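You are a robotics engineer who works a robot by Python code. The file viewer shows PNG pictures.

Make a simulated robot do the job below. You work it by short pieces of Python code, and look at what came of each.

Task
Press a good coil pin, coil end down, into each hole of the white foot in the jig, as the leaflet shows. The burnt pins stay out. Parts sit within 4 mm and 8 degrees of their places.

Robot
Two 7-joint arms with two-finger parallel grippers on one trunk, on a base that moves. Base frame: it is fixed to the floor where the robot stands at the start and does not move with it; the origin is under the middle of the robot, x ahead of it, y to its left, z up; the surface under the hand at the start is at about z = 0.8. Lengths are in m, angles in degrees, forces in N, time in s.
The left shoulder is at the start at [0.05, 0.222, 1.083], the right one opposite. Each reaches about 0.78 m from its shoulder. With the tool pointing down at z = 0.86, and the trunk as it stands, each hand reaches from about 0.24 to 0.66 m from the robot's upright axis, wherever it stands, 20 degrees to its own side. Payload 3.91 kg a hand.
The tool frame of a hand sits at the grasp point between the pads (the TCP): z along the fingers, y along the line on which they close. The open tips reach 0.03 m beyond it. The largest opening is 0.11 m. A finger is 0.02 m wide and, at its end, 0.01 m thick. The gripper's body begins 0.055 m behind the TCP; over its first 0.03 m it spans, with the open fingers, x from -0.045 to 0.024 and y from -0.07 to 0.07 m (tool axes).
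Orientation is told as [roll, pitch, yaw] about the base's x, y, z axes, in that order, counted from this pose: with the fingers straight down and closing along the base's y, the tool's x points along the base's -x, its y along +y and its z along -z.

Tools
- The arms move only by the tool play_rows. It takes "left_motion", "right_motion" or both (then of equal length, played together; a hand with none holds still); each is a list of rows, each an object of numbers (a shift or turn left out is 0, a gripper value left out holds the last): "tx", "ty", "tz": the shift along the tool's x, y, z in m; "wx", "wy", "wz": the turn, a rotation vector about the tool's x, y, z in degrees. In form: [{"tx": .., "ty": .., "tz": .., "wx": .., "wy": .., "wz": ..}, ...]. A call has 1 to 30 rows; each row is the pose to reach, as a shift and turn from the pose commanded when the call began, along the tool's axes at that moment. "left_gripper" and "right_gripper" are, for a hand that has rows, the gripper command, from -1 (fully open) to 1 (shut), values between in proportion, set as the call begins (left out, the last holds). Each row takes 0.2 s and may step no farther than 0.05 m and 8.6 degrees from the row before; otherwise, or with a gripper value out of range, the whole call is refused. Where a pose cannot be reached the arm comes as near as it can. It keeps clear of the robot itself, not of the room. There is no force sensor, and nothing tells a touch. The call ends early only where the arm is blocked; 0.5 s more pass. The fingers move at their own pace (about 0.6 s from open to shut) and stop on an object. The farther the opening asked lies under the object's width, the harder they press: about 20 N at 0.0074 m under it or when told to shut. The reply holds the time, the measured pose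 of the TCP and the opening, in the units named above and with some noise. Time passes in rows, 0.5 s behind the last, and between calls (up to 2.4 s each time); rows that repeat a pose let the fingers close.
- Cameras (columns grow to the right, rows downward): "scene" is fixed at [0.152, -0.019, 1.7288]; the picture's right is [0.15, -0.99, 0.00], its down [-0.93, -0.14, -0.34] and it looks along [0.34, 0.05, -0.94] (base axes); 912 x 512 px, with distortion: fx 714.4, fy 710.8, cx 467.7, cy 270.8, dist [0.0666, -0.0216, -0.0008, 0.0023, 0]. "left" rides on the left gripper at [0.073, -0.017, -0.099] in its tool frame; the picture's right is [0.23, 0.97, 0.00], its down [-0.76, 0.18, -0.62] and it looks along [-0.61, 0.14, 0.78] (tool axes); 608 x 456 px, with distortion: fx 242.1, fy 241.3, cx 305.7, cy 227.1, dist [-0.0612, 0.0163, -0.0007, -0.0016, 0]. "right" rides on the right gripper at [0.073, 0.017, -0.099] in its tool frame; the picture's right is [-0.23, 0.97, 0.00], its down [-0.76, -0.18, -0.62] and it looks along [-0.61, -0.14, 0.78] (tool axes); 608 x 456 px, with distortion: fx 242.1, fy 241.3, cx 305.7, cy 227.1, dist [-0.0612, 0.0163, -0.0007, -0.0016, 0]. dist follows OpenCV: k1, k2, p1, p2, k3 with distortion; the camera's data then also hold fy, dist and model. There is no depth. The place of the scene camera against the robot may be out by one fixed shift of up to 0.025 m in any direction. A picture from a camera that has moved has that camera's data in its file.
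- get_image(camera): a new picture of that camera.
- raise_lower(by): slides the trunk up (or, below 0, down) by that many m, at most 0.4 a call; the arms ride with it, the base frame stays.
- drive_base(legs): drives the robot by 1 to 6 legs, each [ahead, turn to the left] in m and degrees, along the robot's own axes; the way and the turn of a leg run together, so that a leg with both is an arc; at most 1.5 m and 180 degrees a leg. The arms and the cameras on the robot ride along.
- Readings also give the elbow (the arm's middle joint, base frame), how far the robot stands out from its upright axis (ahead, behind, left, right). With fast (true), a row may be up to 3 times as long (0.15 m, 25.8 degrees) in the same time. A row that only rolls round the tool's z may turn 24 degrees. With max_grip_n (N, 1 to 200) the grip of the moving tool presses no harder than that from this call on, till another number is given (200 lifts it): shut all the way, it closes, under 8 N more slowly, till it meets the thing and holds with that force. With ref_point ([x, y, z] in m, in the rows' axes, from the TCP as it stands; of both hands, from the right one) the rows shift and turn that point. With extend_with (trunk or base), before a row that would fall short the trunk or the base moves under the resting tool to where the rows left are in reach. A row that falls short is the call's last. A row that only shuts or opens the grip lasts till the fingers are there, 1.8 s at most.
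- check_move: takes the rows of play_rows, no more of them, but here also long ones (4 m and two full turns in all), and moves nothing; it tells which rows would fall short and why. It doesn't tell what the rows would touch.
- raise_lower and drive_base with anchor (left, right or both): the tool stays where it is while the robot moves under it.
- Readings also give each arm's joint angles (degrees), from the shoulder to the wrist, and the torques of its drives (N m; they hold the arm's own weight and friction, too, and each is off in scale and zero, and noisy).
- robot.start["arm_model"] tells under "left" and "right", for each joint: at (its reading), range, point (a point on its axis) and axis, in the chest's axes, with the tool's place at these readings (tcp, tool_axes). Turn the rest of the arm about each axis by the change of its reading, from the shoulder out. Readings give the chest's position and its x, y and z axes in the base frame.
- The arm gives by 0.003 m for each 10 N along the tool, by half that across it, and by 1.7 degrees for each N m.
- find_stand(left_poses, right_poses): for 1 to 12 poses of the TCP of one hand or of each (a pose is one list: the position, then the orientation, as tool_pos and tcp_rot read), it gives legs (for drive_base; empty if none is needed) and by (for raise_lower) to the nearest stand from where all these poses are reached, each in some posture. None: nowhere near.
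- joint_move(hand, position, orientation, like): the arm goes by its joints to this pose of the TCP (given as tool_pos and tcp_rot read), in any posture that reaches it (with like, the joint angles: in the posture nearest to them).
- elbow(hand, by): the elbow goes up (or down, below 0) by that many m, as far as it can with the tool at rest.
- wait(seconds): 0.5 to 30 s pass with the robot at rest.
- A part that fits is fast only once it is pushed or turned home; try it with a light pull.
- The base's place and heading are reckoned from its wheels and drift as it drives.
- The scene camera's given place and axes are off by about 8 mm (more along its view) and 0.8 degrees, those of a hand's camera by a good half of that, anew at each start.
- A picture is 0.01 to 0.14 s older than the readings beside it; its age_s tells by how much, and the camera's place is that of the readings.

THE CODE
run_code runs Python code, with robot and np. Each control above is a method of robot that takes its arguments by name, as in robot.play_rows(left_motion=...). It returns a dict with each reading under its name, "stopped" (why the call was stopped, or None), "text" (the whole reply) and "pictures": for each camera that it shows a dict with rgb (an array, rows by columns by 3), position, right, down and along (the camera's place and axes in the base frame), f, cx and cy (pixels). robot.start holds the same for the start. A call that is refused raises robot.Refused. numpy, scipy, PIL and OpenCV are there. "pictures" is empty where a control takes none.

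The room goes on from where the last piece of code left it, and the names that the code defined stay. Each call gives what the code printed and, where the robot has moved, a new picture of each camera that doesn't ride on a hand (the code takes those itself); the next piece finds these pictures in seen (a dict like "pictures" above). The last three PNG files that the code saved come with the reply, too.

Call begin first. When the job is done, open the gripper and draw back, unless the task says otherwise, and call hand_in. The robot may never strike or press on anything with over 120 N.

Request:
begin()

```text
The code runs in /workdir/runs/start0.
time_s: 0.0
left_tool_pos: [0.4054, 0.296, 1.1181]
left_tcp_rot: [0.1, -0.1, 0.1]
left_finger_gap: 0.1103
left_joint angles: [-23.6, 134.1, 40.2, 94.4, 130.2, -94.0, 30.3]
left_joint torques: [9.91, 4.65, 6.28, -3.58, 0.08, 0.01, 0.03]
left_elbow: [0.1517, 0.427, 1.2746]
right_tool_pos: [0.3422, -0.0121, 1.1566]
right_tcp_rot: [0.0, -0.1, 0.0]
right_finger_gap: 0.1101
right_joint angles: [115.3, 12.4, -68.3, 89.2, -63.0, 115.2, -92.2]
right_joint torques: [10.57, 0.18, 5.39, -1.86, -0.02, 0.08, 0.3]
right_elbow: [0.3141, -0.2686, 1.2168]
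trunk travel left (down, up): [-0.325, 0.157]
robot x, y, heading: [-0.0003, -0.0012, -0.2]
stands out: [0.452, 0.293, 0.501, 0.333]
chest position: [0.0, -0.0005, 1.0835]
chest axes: [[1.0, 0.0, 0.0], [0.0, 1.0, 0.0], [0.0, 0.0, 1.0]]
at 0 s; pictures: scene
```

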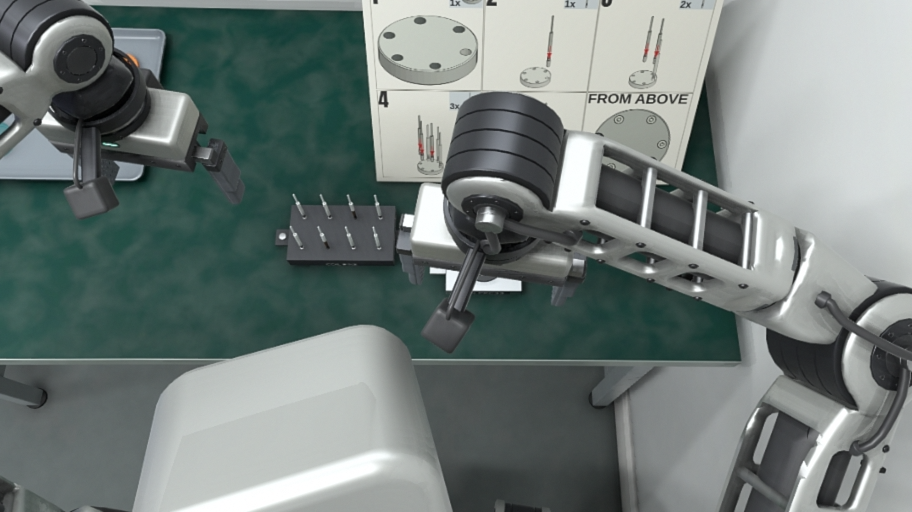

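```python
from PIL import Image
import cv2, json
print(robot.start.keys())
print(robot.start['arm_model'])
for c in ['left','right']:
    r=robot.get_image(camera=c)
    p=r['pictures'][c]
    print({k:v for k,v in p.items() if k!='rgb'})
    Image.fromarray(p['rgb']).resize((1216,912),Image.LANCZOS).save(c+'.png')
p=robot.start['pictures']['scene']
print({k:v for k,v in p.items() if k!='rgb'})
Image.fromarray(p['rgb']).crop((250,0,750,330)).resize((1500,990),Image.LANCZOS).save('scene.png')
print(r['text'])
```

```text
dict_keys(['stopped', 'text', 'time_s', 'left_tool_pos', 'left_tcp_rot', 'left_finger_gap', 'left_joint angles', 'left_joint torques', 'left_elbow', 'right_tool_pos', 'right_tcp_rot', 'right_finger_gap', 'right_joint angles', 'right_joint torques', 'right_elbow', 'trunk travel left (down, up)', 'robot x, y, heading', 'stands out', 'chest position', 'chest axes', 'pictures', 'arm_model'])
{'left': {'at': [-23.57, 134.07, 40.2, 94.41, 130.24, -93.95, 30.32], 'range': [[-66.0, 170.0], [-23.0, 147.0], [-147.0, 147.0], [2.0, 144.0], [-164.0, 164.0], [-115.0, 115.0], [-172.0, 172.0]], 'point': [[0.05, 0.1578, 0.0], [0.05, 0.2222, 0.0], [0.0748, 0.2864, 0.0569], [0.1505, 0.4271, 0.1921], [0.2368, 0.3944, 0.2115], [0.4055, 0.2959, 0.2252], [0.4056, 0.2959, 0.1702]], 'axis': [[0.0, -1.0, 0.0], [0.9166, 0.0, -0.3999], [-0.2781, -0.7185, -0.6375], [0.3722, 0.5312, -0.7611], [-0.8615, 0.5029, -0.0703], [-0.5041, -0.8637, -0.0005], [-0.0014, 0.0003, 1.0]], 'slides': [False, False, False, False, False, False, False], 'tcp': [0.4058, 0.2959, 0.0352], 'tool_axes': [[-1.0, -0.0009, -0.0014], [-0.0009, 1.0, -0.0003], [0.0014, -0.0003, -1.0]]}, 'right': {'at': [115.31, 12.44, -68.3, 89.17, -62.97, 115.16, -92.25], 'range': [[-66.0, 170.0], [-23.0, 147.0], [-147.0, 147.0],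 [2.0, 144.0], [-164.0, 164.0], [-115.0, 115.0], [-172.0, 172.0]], 'point': [[0.05, -0.1578, 0.0], [0.05, -0.2222, 0.0], [0.1288, -0.2415, 0.0373], [0.3132, -0.2682, 0.1326], [0.3341, -0.1894, 0.1801], [0.3411, -0.0124, 0.2635], [0.3411, -0.0124, 0.2085]], 'axis': [[0.0, -1.0, 0.0], [0.4275, 0.0, -0.904], [0.8828, -0.2154, 0.4174], [-0.4692, -0.3611, 0.8059], [0.0357, 0.9041, 0.4258], [-0.9992, 0.0395, -0.0002], [0.0002, 0.0007, -1.0]], 'slides': [False, False, False, False, False, False, False], 'tcp': [0.3411, -0.0123, 0.0735], 'tool_axes': [[-1.0, 0.0002, -0.0002], [0.0002, 1.0, 0.0007], [0.0002, 0.0007, -1.0]]}}
{'position': array([0.3318, 0.279 , 1.2172]), 'right': array([-2.274e-01,  9.738e-01,  1.000e-04]), 'down': array([0.7617, 0.1778, 0.6231]), 'along': array([ 0.6068,  0.1417, -0.7821]), 'f': 242.1, 'cx': 305.7, 'cy': 227.1, 'fy': 241.3, 'dist': array([-0.0612,  0.0163, -0.0007, -0.0016,  0.    ]), 'model': 'radial', 'age_s': 0.099}
{'position': array([0.2663, 0.0047, 1.2543]), 'right': array([0.2271, 0.9739, 0.    ]), 'down': array([ 0.7611, -0.1775,  0.6239]), 'along': array([ 0.6075, -0.1416, -0.7815]), 'f': 242.1, 'cx': 305.7, 'cy': 227.1, 'fy': 241.3, 'dist': array([-0.0612,  0.0163, -0.0007, -0.0016,  0.    ]), 'model': 'radial', 'age_s': 0.088}
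{'position': array([ 0.152 , -0.019 ,  1.7288]), 'right': array([ 0.1537, -0.9881,  0.    ]), 'down': array([-0.9284, -0.1444, -0.3422]), 'along': array([ 0.3382,  0.0526, -0.9396]), 'f': 714.4, 'cx': 467.7, 'cy': 270.8, 'fy': 710.8, 'dist': array([ 0.0666, -0.0216, -0.0008,  0.0023,  0.    ]), 'model': 'radial', 'age_s': 0.091}
taken
at 0 s; pictures: left.png, right.png, scene.png
```

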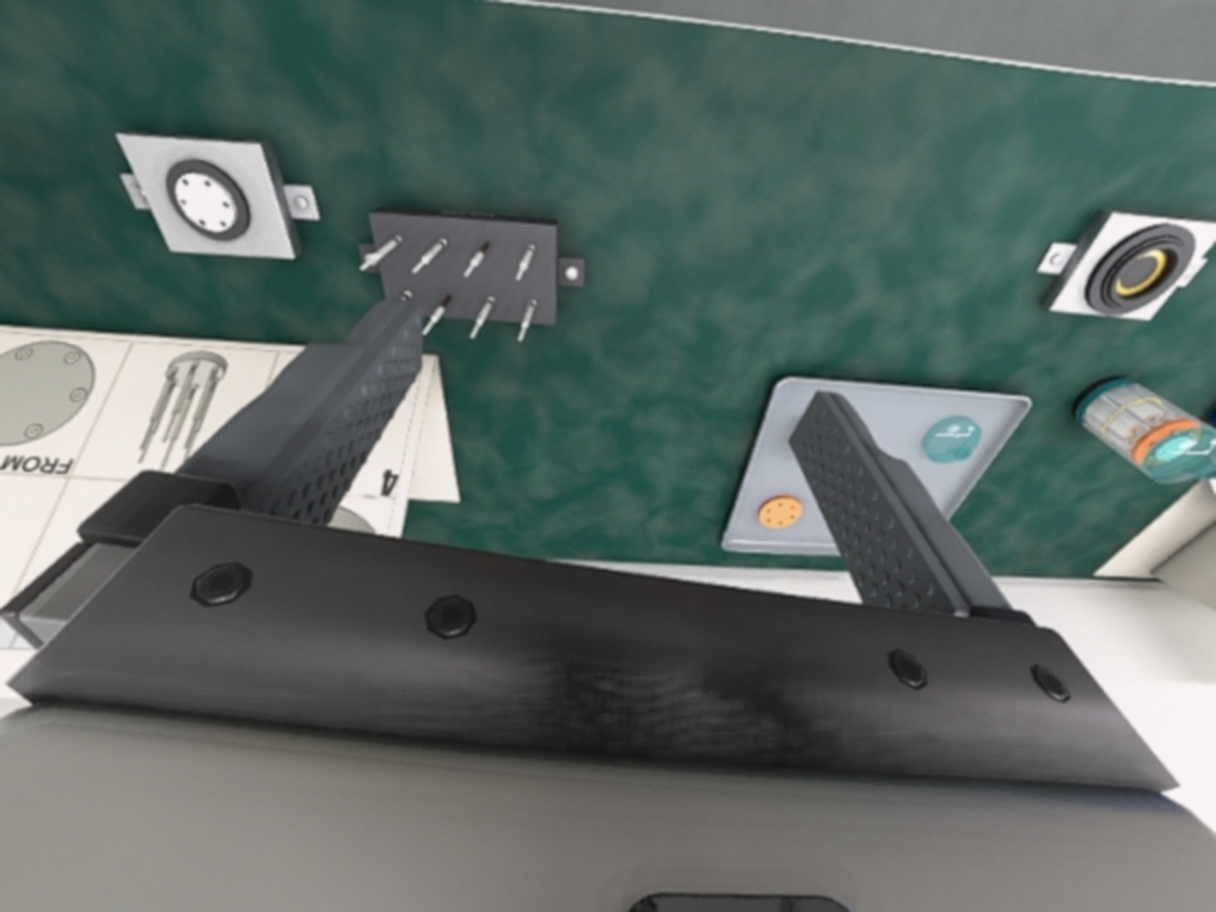

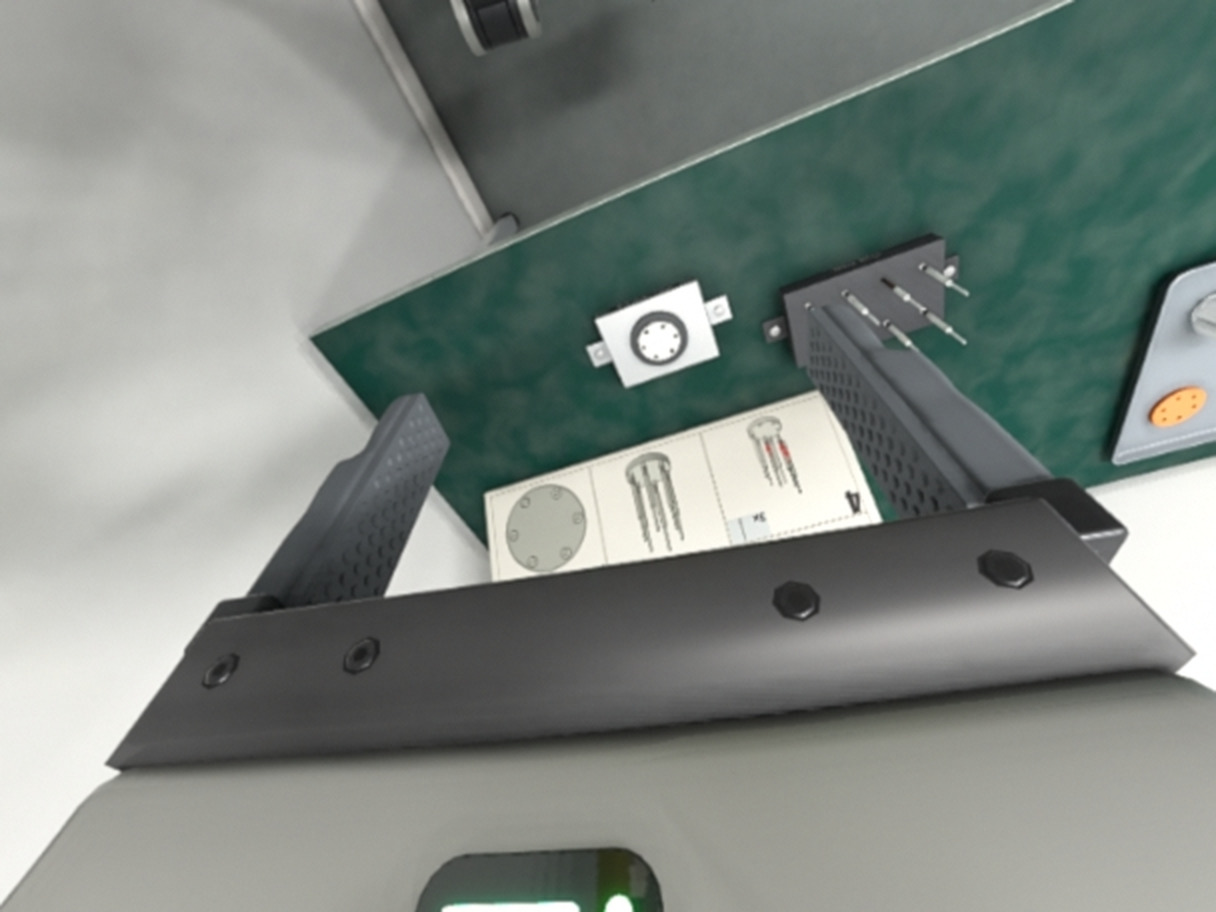

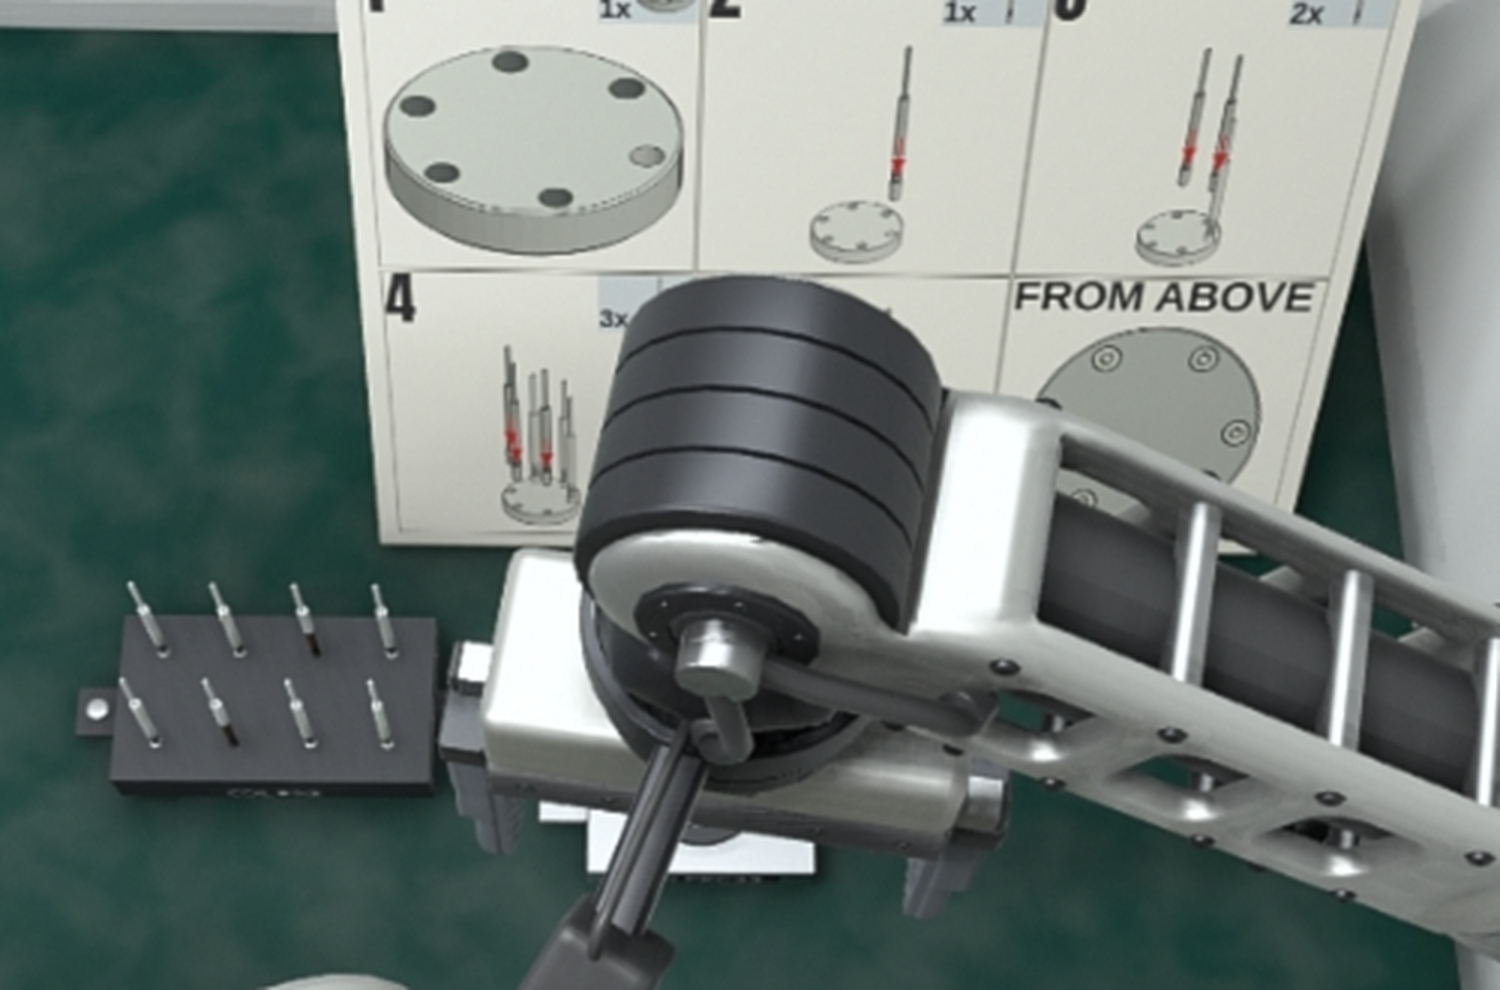

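```python
from scipy.spatial.transform import Rotation as Rot
R0=np.diag([-1.,1.,-1.])
def rpy2R(rpy): return Rot.from_euler('xyz',rpy,degrees=True).as_matrix()@R0
def R2rpy(R): return Rot.from_matrix(R@R0.T).as_euler('xyz',degrees=True)
def K(p): return np.array([[p['f'],0,p['cx']],[0,p['fy'],p['cy']],[0,0,1.]])
def camR(p): return np.array([p['right'],p['down'],p['along']]).T
def ray(p,uv):
    n=cv2.undistortPointsIter(np.array([[uv]],float),K(p),np.array(p['dist'],float),None,None,(3,50,1e-9))[0,0]
    d=camR(p)@np.array([n[0],n[1],1.]); return d/np.linalg.norm(d)
def onz(p,uv,z):
    d=ray(p,uv); o=np.array(p['position']); return o+d*(z-o[2])/d[2]
def proj(p,X):
    X=np.atleast_2d(X); c=(X-np.array(p['position']))@camR(p)
    return cv2.projectPoints(c.reshape(-1,1,3),np.zeros(3),np.zeros(3),K(p),np.array(p['dist'],float))[0][:,0]
def tri(obs):
    A=np.zeros((3,3));b=np.zeros(3)
    for p,uv in obs:
        d=ray(p,uv);M=np.eye(3)-np.outer(d,d);A+=M;b+=M@np.array(p['position'])
    return np.linalg.solve(A,b)
S=robot.start['pictures']['scene']
PL=robot.get_image(camera='left')['pictures']['left'];PR=robot.get_image(camera='right')['pictures']['right']
print('foot',tri([(PL,(205/2,202/2)),(PR,(659/2,342/2))]))
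print('rack screw',tri([(PL,(571/2,272/2)),(PR,(951/2,270/2))]),tri([(PL,(571/2,272/2)),(S,(282,236))]))
print('table corner',onz(S,(741,362),.8),onz(S,(0,358),.8),onz(S,(705,70),.8))
print('leaflet',onz(S,(377,181),.8),onz(S,(680,185),.8))
print('rack',[onz(S,u,.82).round(3) for u in [(287,260),(394,260),(396,206),(291,206)]])
print('wall floor',onz(S,(620,400),0),onz(S,(632,500),0))
```

```text
foot [0.46726154 0.00339394 0.83619877]
rack screw [0.46505212 0.27571487 0.81777841] [0.45897542 0.27497983 0.86984712]
table corner [ 0.41503493 -0.33934921  0.8       ] [0.27293208 0.61501879 0.8       ] [ 0.86394188 -0.27268256  0.8       ]
leaflet [0.60349885 0.18419    0.8       ] [ 0.66316324 -0.24760191  0.8       ]
rack [array([0.457, 0.277, 0.82 ]), array([0.479, 0.133, 0.82 ]), array([0.559, 0.146, 0.82 ]), array([0.537, 0.291, 0.82 ])]
wall floor [ 0.5022645  -0.33453131  0.        ] [ 0.27841493 -0.37848673  0.        ]
at 0 s; pictures: none, as the robot has not moved
```

```python
last={}
def rd(n=1):
    out=[]
    for i in range(n):
        r=robot.get_image(camera='scene'); out.append(r)
    return out
def pose(r,h): return np.array(r[h+'_tool_pos'],float),rpy2R(r[h+'_tcp_rot'])
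rs=rd(6)
for r in rs: print(r['time_s'],r['left_tool_pos'],r['left_tcp_rot'],r['right_tool_pos'],r['right_tcp_rot'],r['robot x, y, heading'],r['chest position'])
def avgpose(h,n=4):
    rs=rd(n)
    P=np.mean([r[h+'_tool_pos'] for r in rs],0)
    R=Rot.from_matrix([rpy2R(r[h+'_tcp_rot']) for r in rs]).mean().as_matrix()
    return P,R
cmd={}
for h in ['left','right']: cmd[h]=avgpose(h,8)
def rows_to(h,P,R,step=0.03,astep=6,hold=0):
    P0,Ra=cmd[h]
    dp=Ra.T@(np.array(P)-P0); rv=Rot.from_matrix(Ra.T@R).as_rotvec(degrees=True)
    n=int(max(1,np.ceil(np.linalg.norm(dp)/step),np.ceil(np.linalg.norm(rv)/astep)))
    rows=[]
    for i in list(range(1,n+1))+[n]*hold:
        a=dp*i/n;b=rv*i/n
        rows.append(dict(tx=a[0],ty=a[1],tz=a[2],wx=b[0],wy=b[1],wz=b[2]))
    return [{k:float(v) for k,v in x.items()} for x in rows]
def show(r,h):
    print(h,'t',r['time_s'],'pos',r[h+'_tool_pos'],'rot',r[h+'_tcp_rot'],'gap',r[h+'_finger_gap'],'elb',r[h+'_elbow'],'q',r[h+'_joint angles'],'stop',r['stopped'],'out',r['stands out'])
def go(h,P=None,rpy=None,R=None,grip=None,step=0.03,astep=6,hold=0,quiet=False,**kw):
    if P is None: P=cmd[h][0]
    if R is None: R=cmd[h][1] if rpy is None else rpy2R(rpy)
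    rows=rows_to(h,P,R,step,astep,hold)
    a={h+'_motion':rows}
    if grip is not None: a[h+'_gripper']=float(grip)
    r=robot.play_rows(**a,**kw)
    cmd[h]=(np.array(P,float),R)
    last['r']=r
    if not quiet: show(r,h)
    if r['stopped'] or np.linalg.norm(np.array(r[h+'_tool_pos'])-P)>0.005: print('!!!',r['text'])
    return r
r=go('right',[0.30,-0.06,1.16])
print(r['text']); print(r['pictures'].keys())
```

```text
Traceback (most recent call last):
  File "code3", line 10, in <module>
    for r in rs: print(r['time_s'],r['left_tool_pos'],r['left_tcp_rot'],r['right_tool_pos'],r['right_tcp_rot'],r['robot x, y, heading'],r['chest position'])
                       ~^^^^^^^^^^
KeyError: 'time_s'
at 0 s; pictures: none, as the robot has not moved
```

```python
print(rs[0].keys())
def rd(n=1): return [robot.wait(seconds=0.5) for i in range(n)]
rs=rd(6)
for r in rs: print(r['time_s'],r['left_tool_pos'],r['left_tcp_rot'],r['right_tool_pos'],r['right_tcp_rot'],r['robot x, y, heading'],r['chest position'])
def avgpose(h,n=4):
    rs=rd(n)
    P=np.mean([r[h+'_tool_pos'] for r in rs],0)
    R=Rot.from_matrix([rpy2R(r[h+'_tcp_rot']) for r in rs]).mean().as_matrix()
    return P,R
cmd={}
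for h in ['left','right']: cmd[h]=avgpose(h,8)
def rows_to(h,P,R,step=0.03,astep=6,hold=0):
    P0,Ra=cmd[h]
    dp=Ra.T@(np.array(P)-P0); rv=Rot.from_matrix(Ra.T@R).as_rotvec(degrees=True)
    n=int(max(1,np.ceil(np.linalg.norm(dp)/step),np.ceil(np.linalg.norm(rv)/astep)))
    rows=[]
    for i in list(range(1,n+1))+[n]*hold:
        a=dp*i/n;b=rv*i/n
        rows.append(dict(tx=a[0],ty=a[1],tz=a[2],wx=b[0],wy=b[1],wz=b[2]))
    return [{k:float(v) for k,v in x.items()} for x in rows]
def show(r,h):
    print(h,'t',r['time_s'],'pos',r[h+'_tool_pos'],'rot',r[h+'_tcp_rot'],'gap',r[h+'_finger_gap'],'elb',r[h+'_elbow'],'q',r[h+'_joint angles'],'stop',r['stopped'],'out',r['stands out'])
def go(h,P=None,rpy=None,R=None,grip=None,step=0.03,astep=6,hold=0,quiet=False,**kw):
    if P is None: P=cmd[h][0]
    if R is None: R=cmd[h][1] if rpy is None else rpy2R(rpy)
    rows=rows_to(h,P,R,step,astep,hold)
    a={h+'_motion':rows}
    if grip is not None: a[h+'_gripper']=float(grip)
    r=robot.play_rows(**a,**kw)
    cmd[h]=(np.array(P,float),R)
    last['r']=r
    if not quiet: show(r,h)
    if r['stopped'] or np.linalg.norm(np.array(r[h+'_tool_pos'])-P)>0.005: print('!!!',r['text'])
    return r
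print(cmd)
r=go('right',[0.32,-0.06,1.16])
print(r['text']); print(r['pictures'].keys())
```

```text
dict_keys(['stopped', 'text', 'taken', 'pictures'])
0.5 [0.4054, 0.296, 1.1181] [0.1, -0.1, 0.1] [0.3423, -0.0121, 1.1566] [0.0, -0.1, 0.0] [-0.0003, -0.0012, -0.2] [0.0, -0.0005, 1.0835]
1.0 [0.4054, 0.296, 1.1181] [0.1, -0.1, 0.1] [0.3423, -0.0121, 1.1566] [0.0, -0.1, 0.0] [-0.0003, -0.0012, -0.2] [0.0, -0.0005, 1.0835]
1.5 [0.4054, 0.296, 1.1181] [0.1, -0.1, 0.1] [0.3422, -0.0121, 1.1566] [0.0, -0.1, 0.0] [-0.0003, -0.0012, -0.2] [0.0, -0.0005, 1.0835]
2.0 [0.4054, 0.296, 1.1181] [0.1, -0.1, 0.1] [0.3422, -0.012, 1.1566] [0.0, -0.1, 0.0] [-0.0003, -0.0012, -0.2] [0.0, -0.0005, 1.0835]
2.5 [0.4054, 0.296, 1.1181] [0.1, -0.1, 0.1] [0.3422, -0.012, 1.1566] [0.0, -0.1, 0.0] [-0.0003, -0.0012, -0.2] [0.0, -0.0005, 1.0835]
3.1 [0.4054, 0.296, 1.1181] [0.1, -0.1, 0.1] [0.3422, -0.0121, 1.1566] [0.0, -0.1, 0.0] [-0.0003, -0.0012, -0.2] [0.0, -0.0005, 1.0835]
{'left': (array([0.4054, 0.296 , 1.1181]), array([[-0.99999695, -0.00174837,  0.00174228],
       [-0.00174533,  0.99999695,  0.00174837],
       [-0.00174533,  0.00174533, -0.99999695]])), 'right': (array([ 0.3422, -0.0121,  1.1566]), array([[-0.99999848,  0.        ,  0.00174533],
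       [-0.        ,  1.        ,  0.        ],
       [-0.00174533, -0.        , -0.99999848]]))}
right t 12.1 pos [0.319, -0.0599, 1.1599] rot [0.1, -0.2, 0.0] gap 0.1101 elb [0.2834, -0.3263, 1.2414] q [123.4, 23.8, -75.8, 98.6, -53.5, 109.8, -94.7] stop None out [0.452, 0.293, 0.501, 0.387]
time_s: 12.1
left_tool_pos: [0.4054, 0.296, 1.1181]
left_tcp_rot: [0.1, -0.1, 0.1]
left_finger_gap: 0.1103
left_joint angles: [-23.6, 134.1, 40.2, 94.3, 130.3, -94.0, 30.3]
left_joint torques: [10.23, 4.69, 6.23, -3.51, 0.05, 0.0, 0.08]
left_elbow: [0.1517, 0.427, 1.2746]
right_tool_pos: [0.319, -0.0599, 1.1599]
right_tcp_rot: [0.1, -0.2, 0.0]
right_finger_gap: 0.1101
right_joint angles: [123.4, 23.8, -75.8, 98.6, -53.5, 109.8, -94.7]
right_joint torques: [8.72, -0.88, 5.55, -2.8, 0.02, 0.15, 0.21]
right_elbow: [0.2834, -0.3263, 1.2414]
right joints allow a turn about the tool's z of: [300.0, -80.0]
trunk travel left (down, up): [-0.325, 0.157]
robot x, y, heading: [-0.0003, -0.0012, -0.2]
stands out: [0.452, 0.293, 0.501, 0.387]
chest position: [0.0002, -0.0002, 1.0831]
chest axes: [[1.0, 0.0, -0.0001], [0.0, 1.0, 0.0], [0.0001, 0.0, 1.0]]
dict_keys([])
at 12 s; pictures: scene
```

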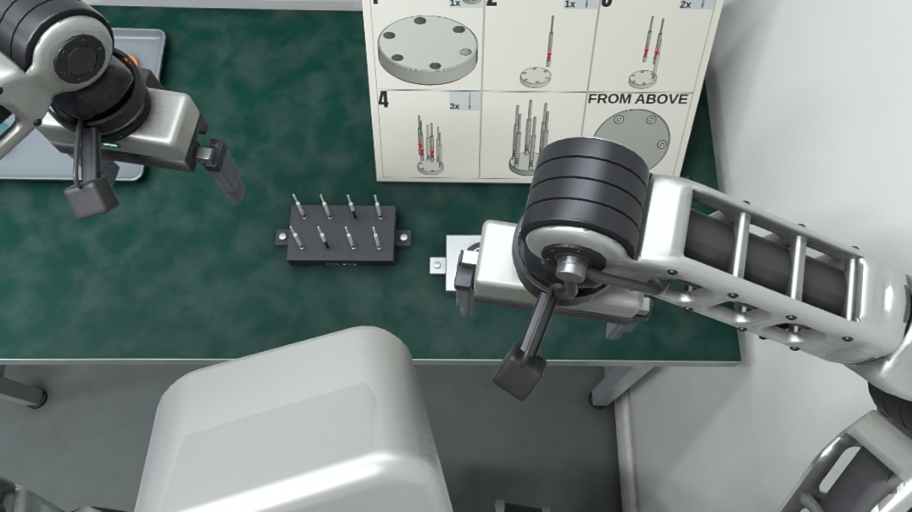

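```python
S1=seen['scene']
Image.fromarray(S1['rgb']).crop((360,0,730,190)).resize((1850,950),Image.LANCZOS).save('leaf.png')
r=go('right',[0.345,-0.005,1.157])
r=robot.elbow(hand='right',by=-0.08); show(r,'right'); print(r['text'])
```

```text
right t 13.1 pos [0.344, -0.0041, 1.1559] rot [-0.1, 0.0, 0.0] gap 0.1101 elb [0.2817, -0.2717, 1.2628] q [127.8, 13.8, -84.9, 87.7, -52.8, 104.0, -99.7] stop None out [0.452, 0.293, 0.501, 0.332]
right t 14.1 pos [0.3439, -0.0044, 1.1561] rot [0.1, -0.1, -0.1] gap 0.1101 elb [0.3102, -0.2623, 1.2236] q [117.0, 11.5, -70.5, 87.6, -62.2, 113.6, -93.3] stop None out [0.452, 0.293, 0.501, 0.328]
time_s: 14.1
left_tool_pos: [0.4053, 0.2959, 1.1184]
left_tcp_rot: [0.1, -0.1, 0.1]
left_finger_gap: 0.1103
left_joint angles: [-23.5, 134.1, 40.3, 94.3, 130.3, -94.1, 30.3]
left_joint torques: [10.03, 4.87, 6.1, -3.52, 0.06, 0.0, 0.05]
left_elbow: [0.1487, 0.4276, 1.2704]
right_tool_pos: [0.3439, -0.0044, 1.1561]
right_tcp_rot: [0.1, -0.1, -0.1]
right_finger_gap: 0.1101
right_joint angles: [117.0, 11.5, -70.5, 87.6, -62.2, 113.6, -93.3]
right_joint torques: [11.29, 0.5, 5.41, -2.1, 0.03, 0.01, 0.19]
right_elbow: [0.3102, -0.2623, 1.2236]
right hand out of reach, approached as far as the arm can: row 1
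trunk travel left (down, up): [-0.325, 0.157]
robot x, y, heading: [-0.0003, -0.0012, -0.2]
stands out: [0.452, 0.293, 0.501, 0.328]
chest position: [0.0, -0.0002, 1.0816]
chest axes: [[1.0, 0.0, 0.0002], [0.0, 1.0, 0.0], [-0.0002, 0.0, 1.0]]
at 14 s; pictures: scene, leaf.png
```

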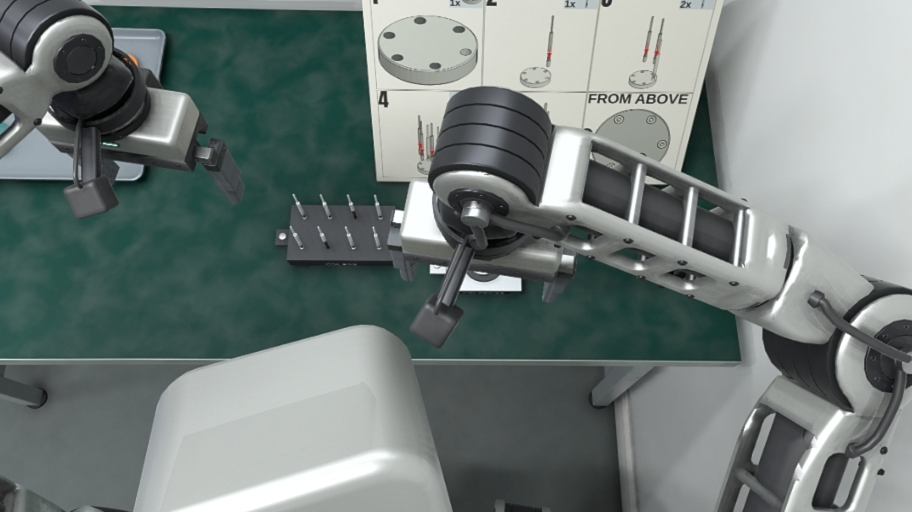

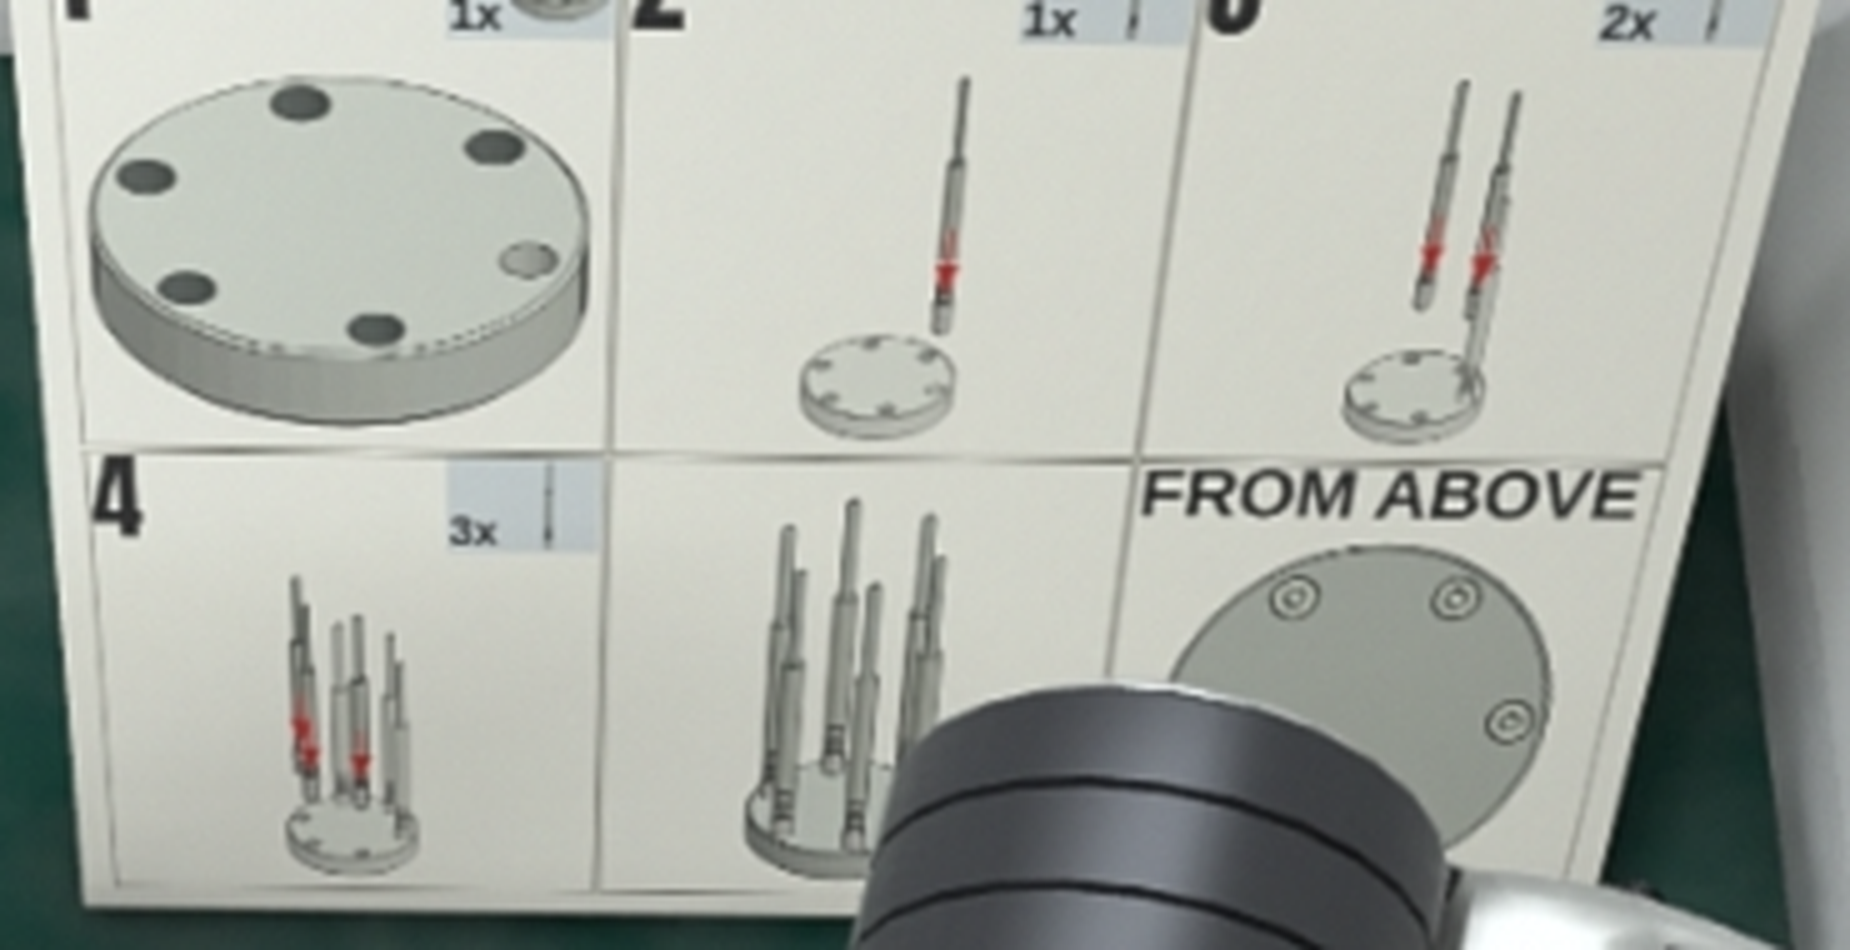

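```python
from scipy.optimize import least_squares
AM=robot.start['arm_model']
def fk(h,q,chest=np.array([0,0,1.083])):
    m=AM[h];R=np.eye(3);t=np.zeros(3);pts=[]
    for i in range(7):
        a=np.array(m['axis'][i]);a/=np.linalg.norm(a);p=np.array(m['point'][i])
        pts.append(R@p+t+chest)
        Ri=Rot.from_rotvec(a*np.radians(q[i]-m['at'][i])).as_matrix()
        t=R@(p-Ri@p)+t;R=R@Ri
    return R@np.array(m['tcp'])+t+chest,R@np.array(m['tool_axes']).T,np.array(pts)
print(fk('right',r['right_joint angles'],np.array(r['chest position'])))
def ik(h,P,R,q0,chest=np.array([0,0,1.083]),extra=None):
    lo,hi=np.array(AM[h]['range']).T
    def f(q):
        p,Rq,pts=fk(h,q,chest)
        e=[*(p-P)*1000,*Rot.from_matrix(R.T@Rq).as_rotvec(degrees=True)*3,*(q-q0)*0.003]
        if extra: e+=list(extra(q,pts))
        return e
    s=least_squares(f,np.clip(q0,lo+3.1,hi-3.1),bounds=(lo+3,hi-3),max_nfev=100)
    p,Rq,pts=fk(h,s.x,chest)
    return s.x,np.linalg.norm(p-P),np.linalg.norm(Rot.from_matrix(R.T@Rq).as_rotvec(degrees=True)),pts
PR2=robot.get_image(camera='right')['pictures']['right']
Image.fromarray(PR2['rgb']).resize((1216,912),Image.LANCZOS).save('right.png')
print('table corner',onz(PR,(309/2,339/2),.8),'edge',onz(PR,(480/2,540/2),.8),onz(PR,(1065/2,3/2),.8))
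print('wall/floor', onz(PR,(355/2,0),0),onz(PR,(378/2,0),0),onz(PR,(480/2,232/2),0),onz(PR,(495/2,222/2),0))
print('scene corner tri',tri([(PR,(309/2,339/2)),(S,(741,362))]))
```

```text
(array([ 0.34294056, -0.00458509,  1.15571481]), array([[-9.99999006e-01,  2.68516455e-04,  1.41277778e-03],
       [ 2.69264198e-04,  1.00000003e+00,  6.28234926e-04],
       [-1.41274853e-03,  6.28574885e-04, -9.99999070e-01]]), array([[ 0.05      , -0.158     ,  1.0816    ],
       [ 0.05      , -0.2224    ,  1.0816    ],
       [ 0.12793734, -0.24026715,  1.12134614],
       [ 0.31018629, -0.26329794,  1.221612  ],
       [ 0.33242192, -0.18371935,  1.26716773],
       [ 0.34271083, -0.00467166,  1.34571468],
       [ 0.34277683, -0.0046754 ,  1.29071472]]))
table corner [ 0.40104432 -0.34557726  0.8       ] edge [ 0.72860736 -0.29301033  0.8       ] [0.29200364 0.33149021 0.8       ]
wall/floor [ 2.35735716e-02 -4.49371692e-01 -2.22044605e-16] [ 3.43797757e-02 -4.05713989e-01 -2.22044605e-16] [ 0.48771625 -0.37699519  0.        ] [ 0.47464926 -0.33271256  0.        ]
scene corner tri [ 0.40273273 -0.33260872  0.81834759]
at 14 s; pictures: right.png
```

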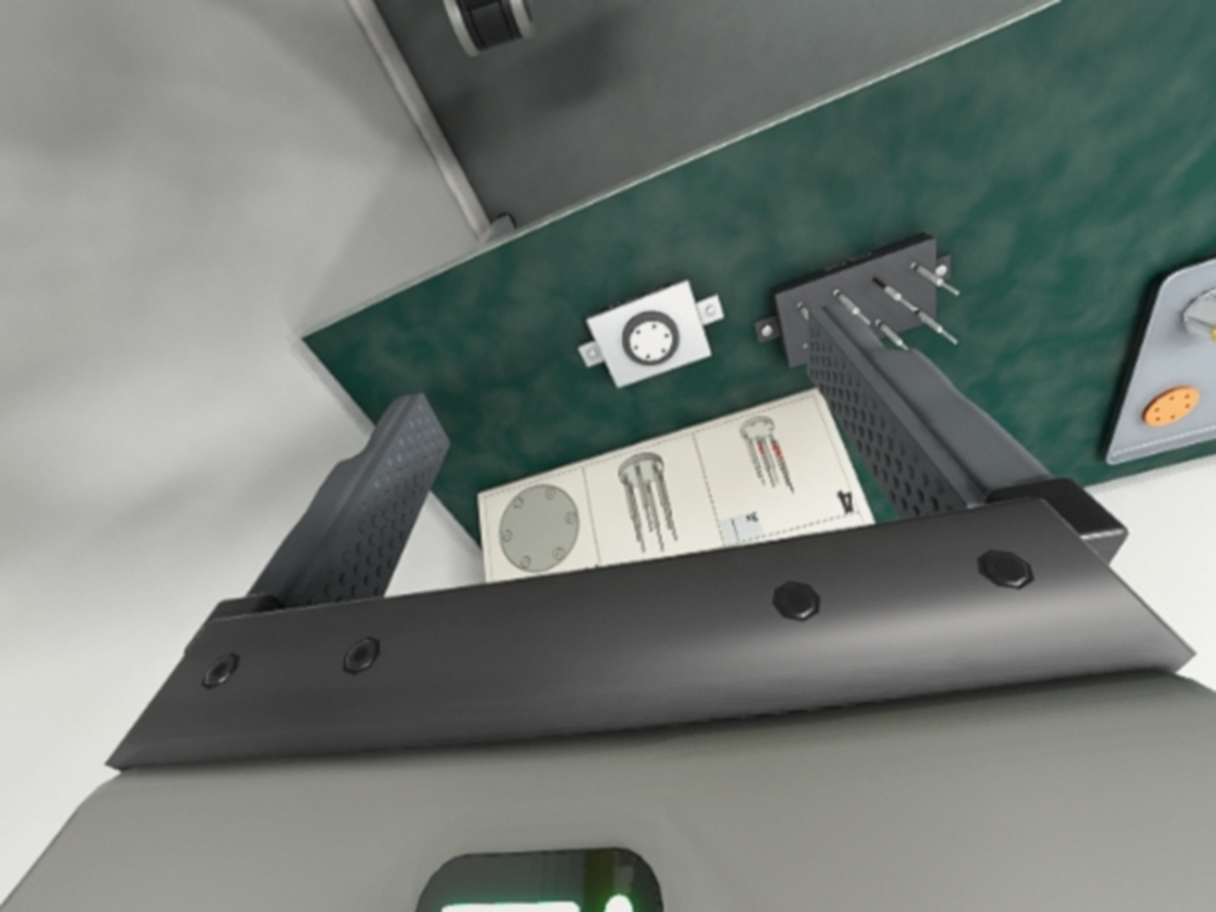

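```python
np.set_printoptions(precision=4,suppress=True,linewidth=160)
def Raxes(z,x):
    z=np.array(z,float);z/=np.linalg.norm(z);x=np.array(x,float);x-=z*(x@z);x/=np.linalg.norm(x)
    return np.array([x,np.cross(z,x),z]).T
def wallgap(X): 
    X=np.atleast_2d(X); return X[:,1]-(-0.36+0.16*(X[:,0]-0.4))
q0=np.array(r['right_joint angles'])
for name,P,R in [('fwd cam up',[0.42,-0.19,1.05],Raxes([1,0,0],[0,0,1])),('fwd cam right',[0.42,-0.19,1.05],Raxes([1,0,0],[0,-1,0])),('down',[0.27,-0.19,0.90],rpy2R([0,0,0])),('45',[0.40,-0.19,0.95],rpy2R([0,-45,0]))]:
  for qs in ([10,8,-10,100,0,0,-90],[10,8,-10,100,0,60,-90],[10,8,-10,100,-90,30,0]):
    q,e,a,pts=ik('right',np.array(P),R,np.array(qs,float),extra=lambda q,pts:[(pts[3][1]+0.26)*100])
    print(name,q.round(0),round(e,4),round(a,2),'elbow',pts[3],'wrist',pts[5])
print(fk('right',[0,0,0,2,0,0,0]))
```

```text
fwd cam up [  10.    9.  -19.  141.  -27.  -60. -155.] 0.0396 6.72 elbow [ 0.1199 -0.2603  0.7955] wrist [ 0.2684 -0.1647  1.024 ]
fwd cam up [  10.    9.  -19.  141.  -27.  -60. -155.] 0.0396 6.72 elbow [ 0.1199 -0.2602  0.7955] wrist [ 0.2684 -0.1647  1.024 ]
fwd cam up [   2.  -20.    6.  141. -161.   46.  -32.] 0.0386 11.34 elbow [ 0.0776 -0.1223  0.8033] wrist [ 0.2681 -0.2129  1.0004]
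fwd cam right [ 10.   9. -19. 141. -27. -60. -65.] 0.0396 6.72 elbow [ 0.12   -0.2602  0.7956] wrist [ 0.2684 -0.1647  1.0241]
fwd cam right [ 10.   9. -19. 141. -27. -60. -65.] 0.0396 6.72 elbow [ 0.12   -0.2602  0.7956] wrist [ 0.2684 -0.1647  1.0241]
fwd cam right [   2.  -20.    6.  141. -161.   46.   58.] 0.0386 11.34 elbow [ 0.0776 -0.1223  0.8033] wrist [ 0.2681 -0.2129  1.0005]
down [ -10.  -20.  -22.  141.  -51. -112.  -14.] 0.08 27.31 elbow [ 0.0219 -0.1134  0.8067] wrist [ 0.2395 -0.1169  0.9965]
down [ -12.  -19.  -29.  141.  131.  112. -169.] 0.0909 31.63 elbow [ 0.0079 -0.1182  0.8066] wrist [ 0.2257 -0.0965  0.9949]
down [ -10.  -20.  -22.  141.  -51. -112.  -14.] 0.08 27.31 elbow [ 0.0219 -0.1134  0.8067] wrist [ 0.2395 -0.1169  0.9965]
45 [  18.  -20.   -3.  141.  -23. -112.  -15.] 0.0156 1.78 elbow [ 0.1575 -0.1194  0.8245] wrist [ 0.2798 -0.1815  1.0785]
45 [  17.   -1.  -18.  141.  161.  112. -169.] 0.0213 8.93 elbow [ 0.1566 -0.2084  0.8047] wrist [ 0.2721 -0.1534  1.0635]
45 [  18.  -20.   -3.  141.  -23. -112.  -15.] 0.0156 1.78 elbow [ 0.1575 -0.1194  0.8245] wrist [ 0.2798 -0.1815  1.0785]
(array([ 0.0667, -0.2222,  0.307 ]), array([[-0.9994, -0.0001,  0.0348],
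       [-0.0001,  1.    , -0.    ],
       [-0.0348, -0.    , -0.9994]]), array([[ 0.05  , -0.1578,  1.083 ],
       [ 0.05  , -0.2222,  1.083 ],
       [ 0.05  , -0.2223,  0.9937],
       [ 0.07  , -0.2222,  0.7854],
       [ 0.0533, -0.2222,  0.6925],
       [ 0.0601, -0.2222,  0.4969],
       [ 0.062 , -0.2222,  0.4419]]))
at 14 s; pictures: none, as the robot has not moved
```

```python
def hand_pts(P,R):
    loc=[[0,0.07,0.03],[0,-0.07,0.03],[0.025,0.105,-0.06],[0.025,-0.105,-0.06],[-0.045,0.105,-0.06],[-0.045,-0.105,-0.06],[0.1,0,-0.1]]
    return P+np.array(loc)@R.T
way=[q0,np.array([85,8,-55,85,-55,95,-85.]),np.array([50,6,-30,100,-40,60,-75.]),np.array([15,6,-12,120,-20,10,-80.]),np.array([-15,6,-5,130,-10,-20,-85.])]
for a,b in zip(way[:-1],way[1:]):
    for s in np.linspace(0,1,4)[1:]:
        q=a+(b-a)*s;P,R,pts=fk('right',q);H=hand_pts(P,R)
        print(q.round(0),'tcp',P.round(3),'z',R[:,2].round(2),'x',R[:,0].round(2),'elb',pts[3].round(3),'wr',pts[5].round(2),'wall',round(min(wallgap(pts).min()-0.065,wallgap(H).min()),3),'minz',H[:,2].min().round(3))
    print()
```

```text
[106.  10. -65.  87. -60. 107. -91.] tcp [0.338 0.027 1.13 ] z [-0.21  0.19 -0.96] x [-0.98 -0.02  0.21] elb [ 0.332 -0.258  1.174] wr [ 0.38 -0.01  1.31] wall 0.048 minz 1.088
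[ 96.   9. -60.  86. -57. 101. -88.] tcp [0.332 0.054 1.112] z [-0.41  0.36 -0.84] x [-0.9  -0.04  0.42] elb [ 0.344 -0.253  1.122] wr [ 0.41 -0.01  1.27] wall 0.051 minz 1.063
[ 85.   8. -55.  85. -55.  95. -85.] tcp [0.33  0.075 1.103] z [-0.57  0.51 -0.64] x [-0.78 -0.08  0.62] elb [ 0.347 -0.247  1.069] wr [ 0.44 -0.02  1.22] wall 0.056 minz 1.052

[ 73.   7. -47.  90. -50.  83. -82.] tcp [0.313 0.089 1.131] z [-0.67  0.68 -0.29] x [-0.59 -0.24  0.77] elb [ 0.338 -0.246  1.011] wr [ 0.44 -0.04  1.19] wall 0.059 minz 1.055
[ 62.   7. -38.  95. -45.  72. -78.] tcp [0.318 0.078 1.167] z [-0.64  0.76  0.1 ] x [-0.36 -0.41  0.83] elb [ 0.319 -0.244  0.956] wr [ 0.44 -0.07  1.15] wall 0.064 minz 1.066
[ 50.   6. -30. 100. -40.  60. -75.] tcp [0.346 0.044 1.194] z [-0.48  0.74  0.47] x [-0.14 -0.59  0.8 ] elb [ 0.289 -0.243  0.905] wr [ 0.44 -0.1   1.11] wall 0.069 minz 1.09

[ 38.   6. -24. 107. -33.  43. -77.] tcp [ 0.386 -0.004  1.204] z [-0.17  0.64  0.75] x [ 0.   -0.76  0.65] elb [ 0.248 -0.245  0.861] wr [ 0.42 -0.12  1.06] wall 0.074 minz 1.116
[ 27.   6. -18. 113. -27.  27. -78.] tcp [ 0.431 -0.064  1.183] z [0.2  0.47 0.86] x [ 0.07 -0.88  0.47] elb [ 0.2   -0.247  0.826] wr [ 0.39 -0.15  1.02] wall 0.08 minz 1.089
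[ 15.   6. -12. 120. -20.  10. -80.] tcp [ 0.466 -0.128  1.132] z [0.56 0.28 0.78] x [ 0.07 -0.95  0.3 ] elb [ 0.146 -0.249  0.802] wr [ 0.36 -0.18  0.98] wall 0.087 minz 1.014

[  5.   6. -10. 123. -17.   0. -82.] tcp [ 0.478 -0.156  1.061] z [0.77 0.2  0.6 ] x [ 0.07 -0.97  0.23] elb [ 0.095 -0.25   0.79 ] wr [ 0.33 -0.19  0.95] wall 0.086 minz 0.934
[ -5.   6.  -7. 127. -13. -10. -83.] tcp [ 0.473 -0.181  0.985] z [0.92 0.12 0.36] x [ 0.06 -0.98  0.18] elb [ 0.044 -0.251  0.786] wr [ 0.3  -0.2   0.92] wall 0.071 minz 0.859
[-15.   6.  -5. 130. -10. -20. -85.] tcp [ 0.449 -0.203  0.909] z [0.99 0.06 0.09] x [ 0.04 -0.99  0.15] elb [-0.007 -0.252  0.792] wr [ 0.26 -0.21  0.89] wall 0.06 minz 0.794
at 14 s; pictures: none, as the robot has not moved
```

```python
way=[q0,np.array([100,8,-58,80,-60,70,-88.]),np.array([65,6,-35,85,-50,25,-70.]),np.array([25,6,-14,112,-25,-5,-75.]),np.array([-6,6,-5,130,-10,-12,-82.])]
for a,b in zip(way[:-1],way[1:]):
    for s in np.linspace(0,1,4)[1:]:
        q=a+(b-a)*s;P,R,pts=fk('right',q);H=hand_pts(P,R)
        print(q.round(0),'tcp',P.round(3),'z',R[:,2].round(2),'x',R[:,0].round(2),'elb',pts[3].round(3),'wr',pts[5].round(2),'wall',round(min(wallgap(pts).min()-0.065,wallgap(H).min()),3),'minz',H[:,2].min().round(3),'maxy',H[:,1].max().round(3),'maxx',H[:,0].max().round(3))
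    print()
```

```text
[111.  10. -66.  85. -61.  99. -92.] tcp [0.347 0.053 1.159] z [-0.1   0.32 -0.94] x [-0.99  0.01  0.11] elb [ 0.323 -0.258  1.198] wr [ 0.37 -0.01  1.34] wall 0.05 minz 1.108 maxy 0.133 maxx 0.403
[106.   9. -62.  83. -61.  85. -90.] tcp [0.357 0.102 1.179] z [-0.18  0.61 -0.77] x [-0.97  0.01  0.23] elb [ 0.333 -0.252  1.172] wr [ 0.39 -0.01  1.33] wall 0.054 minz 1.114 maxy 0.176 maxx 0.427
[100.   8. -58.  80. -60.  70. -88.] tcp [0.377 0.137 1.212] z [-0.2   0.83 -0.51] x [-0.93  0.    0.37] elb [ 0.341 -0.247  1.145] wr [ 0.42 -0.02  1.31] wall 0.058 minz 1.142 maxy 0.201 maxx 0.463

[ 88.   7. -50.  82. -57.  55. -82.] tcp [0.395 0.145 1.242] z [-0.24  0.96 -0.12] x [-0.76 -0.12  0.64] elb [ 0.347 -0.245  1.087] wr [ 0.44 -0.04  1.26] wall 0.058 minz 1.141 maxy 0.191 maxx 0.507
[ 77.   7. -43.  83. -53.  40. -76.] tcp [0.441 0.122 1.267] z [-0.12  0.95  0.28] x [-0.51 -0.3   0.8 ] elb [ 0.343 -0.243  1.029] wr [ 0.46 -0.06  1.21] wall 0.061 minz 1.159 maxy 0.154 maxx 0.56
[ 65.   6. -35.  85. -50.  25. -70.] tcp [0.509 0.07  1.265] z [0.15 0.81 0.56] x [-0.24 -0.52  0.82] elb [ 0.326 -0.242  0.972] wr [ 0.48 -0.08  1.16] wall 0.065 minz 1.182 maxy 0.113 maxx 0.612

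[ 52.   6. -28.  94. -42.  15. -72.] tcp [0.523 0.009 1.24 ] z [0.32 0.62 0.72] x [-0.09 -0.73  0.67] elb [ 0.294 -0.244  0.913] wr [ 0.46 -0.11  1.1 ] wall 0.068 minz 1.148 maxy 0.047 maxx 0.607
[ 38.   6. -21. 103. -33.   5. -73.] tcp [ 0.537 -0.061  1.195] z [0.53 0.42 0.74] x [ 0.   -0.87  0.49] elb [ 0.249 -0.246  0.862] wr [ 0.44 -0.14  1.05] wall 0.073 minz 1.08 maxy -0.02 maxx 0.612
[ 25.   6. -14. 112. -25.  -5. -75.] tcp [ 0.538 -0.13   1.132] z [0.73 0.23 0.65] x [ 0.03 -0.95  0.3 ] elb [ 0.193 -0.248  0.822] wr [ 0.4  -0.17  1.01] wall 0.08 minz 1.006 maxy -0.08 maxx 0.608

[ 15.   6. -11. 118. -20.  -7. -77.] tcp [ 0.519 -0.155  1.082] z [0.81 0.17 0.57] x [ 0.05 -0.97  0.22] elb [ 0.144 -0.25   0.801] wr [ 0.37 -0.19  0.97] wall 0.084 minz 0.955 maxy -0.105 maxx 0.585
[  4.   6.  -8. 124. -15. -10. -80.] tcp [ 0.494 -0.177  1.037] z [0.87 0.13 0.47] x [ 0.06 -0.99  0.16] elb [ 0.092 -0.251  0.789] wr [ 0.33 -0.2   0.95] wall 0.07 minz 0.911 maxy -0.128 maxx 0.554
[ -6.   6.  -5. 130. -10. -12. -82.] tcp [ 0.463 -0.197  0.998] z [0.92 0.09 0.37] x [ 0.05 -0.99  0.11] elb [ 0.039 -0.252  0.786] wr [ 0.29 -0.21  0.93] wall 0.059 minz 0.874 maxy -0.149 maxx 0.517
at 14 s; pictures: none, as the robot has not moved
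```

```python
r=go('left',[0.41,0.38,1.10])
def jm(h,q):
    P,R,_=fk(h,q,np.array(last['r']['chest position']))
    r=robot.joint_move(hand=h,position=[float(v) for v in P],orientation=[float(v) for v in R2rpy(R)],like=[float(v) for v in q])
    last['r']=r;show(r,h);cmd[h]=(P,R);return r
r=jm('right',(way[0]+way[1])/2)
if r['stands out'][3]<0.34: r=jm('right',way[1])
```

```text
left t 15.1 pos [0.4105, 0.3814, 1.0997] rot [0.0, 0.0, 0.1] gap 0.1103 elb [0.1336, 0.4591, 1.2444] q [-22.6, 125.4, 34.8, 89.3, 122.6, -96.8, 19.0] stop None out [0.455, 0.293, 0.528, 0.328]
right t 16.2 pos [0.3512, 0.08, 1.1657] rot [28.2, 9.7, -1.1] gap 0.1101 elb [0.3268, -0.2508, 1.1831] q [107.5, 9.3, -63.0, 83.8, -62.2, 92.7, -90.0] stop None out [0.455, 0.293, 0.528, 0.32]
right t 17.6 pos [0.3778, 0.137, 1.2099] rot [56.5, 21.6, -0.1] gap 0.1101 elb [0.3164, -0.2725, 1.2062] q [114.4, 13.6, -79.8, 80.2, -36.4, 58.1, -100.1] stop None out [0.468, 0.293, 0.528, 0.338]
at 18 s; pictures: scene
```

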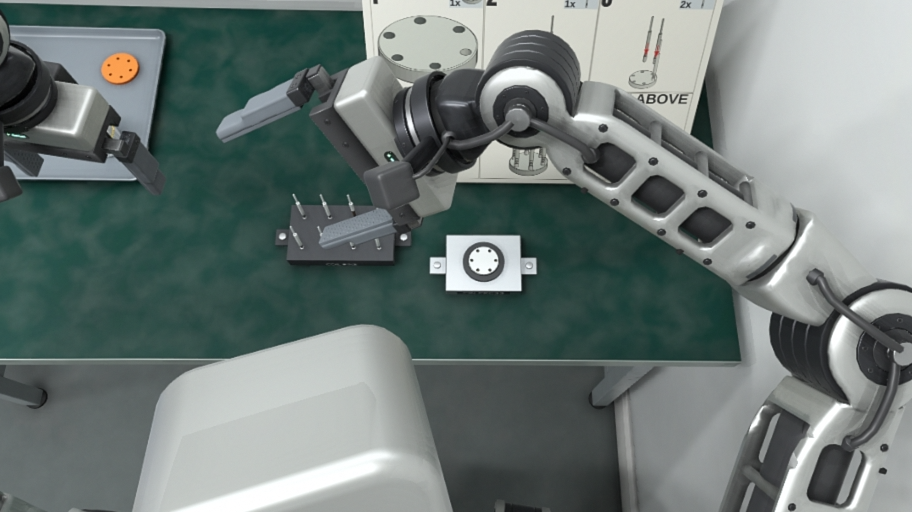

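```python
print(r['text'])
# model: elbow circle at this pose
P,R=cmd['right'];q=np.array(r['right_joint angles'])
for z in [1.2,1.15,1.1,1.05,1.0]:
    q,e,a,pts=ik('right',P,R,q,extra=lambda q,pts:[(pts[3][2]-z)*300]);print(z,q.round(0),round(e,4),pts[3])
r=robot.elbow(hand='right',by=-0.08); last['r']=r; show(r,'right')
r=robot.wait(seconds=2); show(r,'right')
```

```text
time_s: 17.6
left_tool_pos: [0.411, 0.3802, 1.0982]
left_tcp_rot: [0.1, -0.1, 0.0]
left_finger_gap: 0.1103
left_joint angles: [-22.6, 125.5, 34.8, 89.6, 122.6, -96.6, 19.2]
left_joint torques: [9.43, 5.83, 6.78, -2.83, 0.08, -0.03, 0.02]
left_elbow: [0.1343, 0.4573, 1.246]
right_tool_pos: [0.3778, 0.137, 1.2099]
right_tcp_rot: [56.5, 21.6, -0.1]
right_finger_gap: 0.1101
right_joint angles: [114.4, 13.6, -79.8, 80.2, -36.4, 58.1, -100.1]
right_joint torques: [12.07, 1.02, 6.61, -1.94, 0.31, -0.65, 0.32]
right_elbow: [0.3164, -0.2725, 1.2062]
trunk travel left (down, up): [-0.325, 0.157]
robot x, y, heading: [-0.0003, -0.0012, -0.2]
stands out: [0.468, 0.293, 0.528, 0.338]
chest position: [0.0006, 0.0003, 1.0833]
chest axes: [[1.0, 0.0, -0.0001], [0.0, 1.0, -0.0001], [0.0001, 0.0001, 1.0]]
1.2 [113.  13. -77.  80. -39.  59. -98.] 0.0 [ 0.3199 -0.2718  1.2   ]
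1.15 [101.   9. -60.  80. -58.  69. -89.] 0.0 [ 0.3392 -0.2511  1.15  ]
1.1 [ 90.   0. -42.  80. -76.  82. -83.] 0.0 [ 0.3476 -0.2103  1.1   ]
1.05 [  79.  -19.  -16.   80. -103.  105.  -83.] 0.0 [ 0.3275 -0.1178  1.05  ]
1.0 [  77.  -20.  -15.   82. -105.  105.  -83.] 0.0039 [ 0.3253 -0.1154  1.0406]
right t 18.9 pos [0.3774, 0.1367, 1.2097] rot [56.5, 21.6, -0.1] gap 0.1101 elb [0.3424, -0.2345, 1.1288] q [96.4, 5.8, -52.8, 80.3, -65.5, 73.6, -86.3] stop None out [0.463, 0.293, 0.528, 0.306]
right t 20.9 pos [0.3775, 0.1367, 1.2098] rot [56.5, 21.5, -0.1] gap 0.1101 elb [0.3424, -0.2345, 1.1288] q [96.5, 5.9, -52.9, 80.3, -65.4, 73.5, -86.3] stop None out [0.463, 0.293, 0.528, 0.306]
at 21 s; pictures: scene
```

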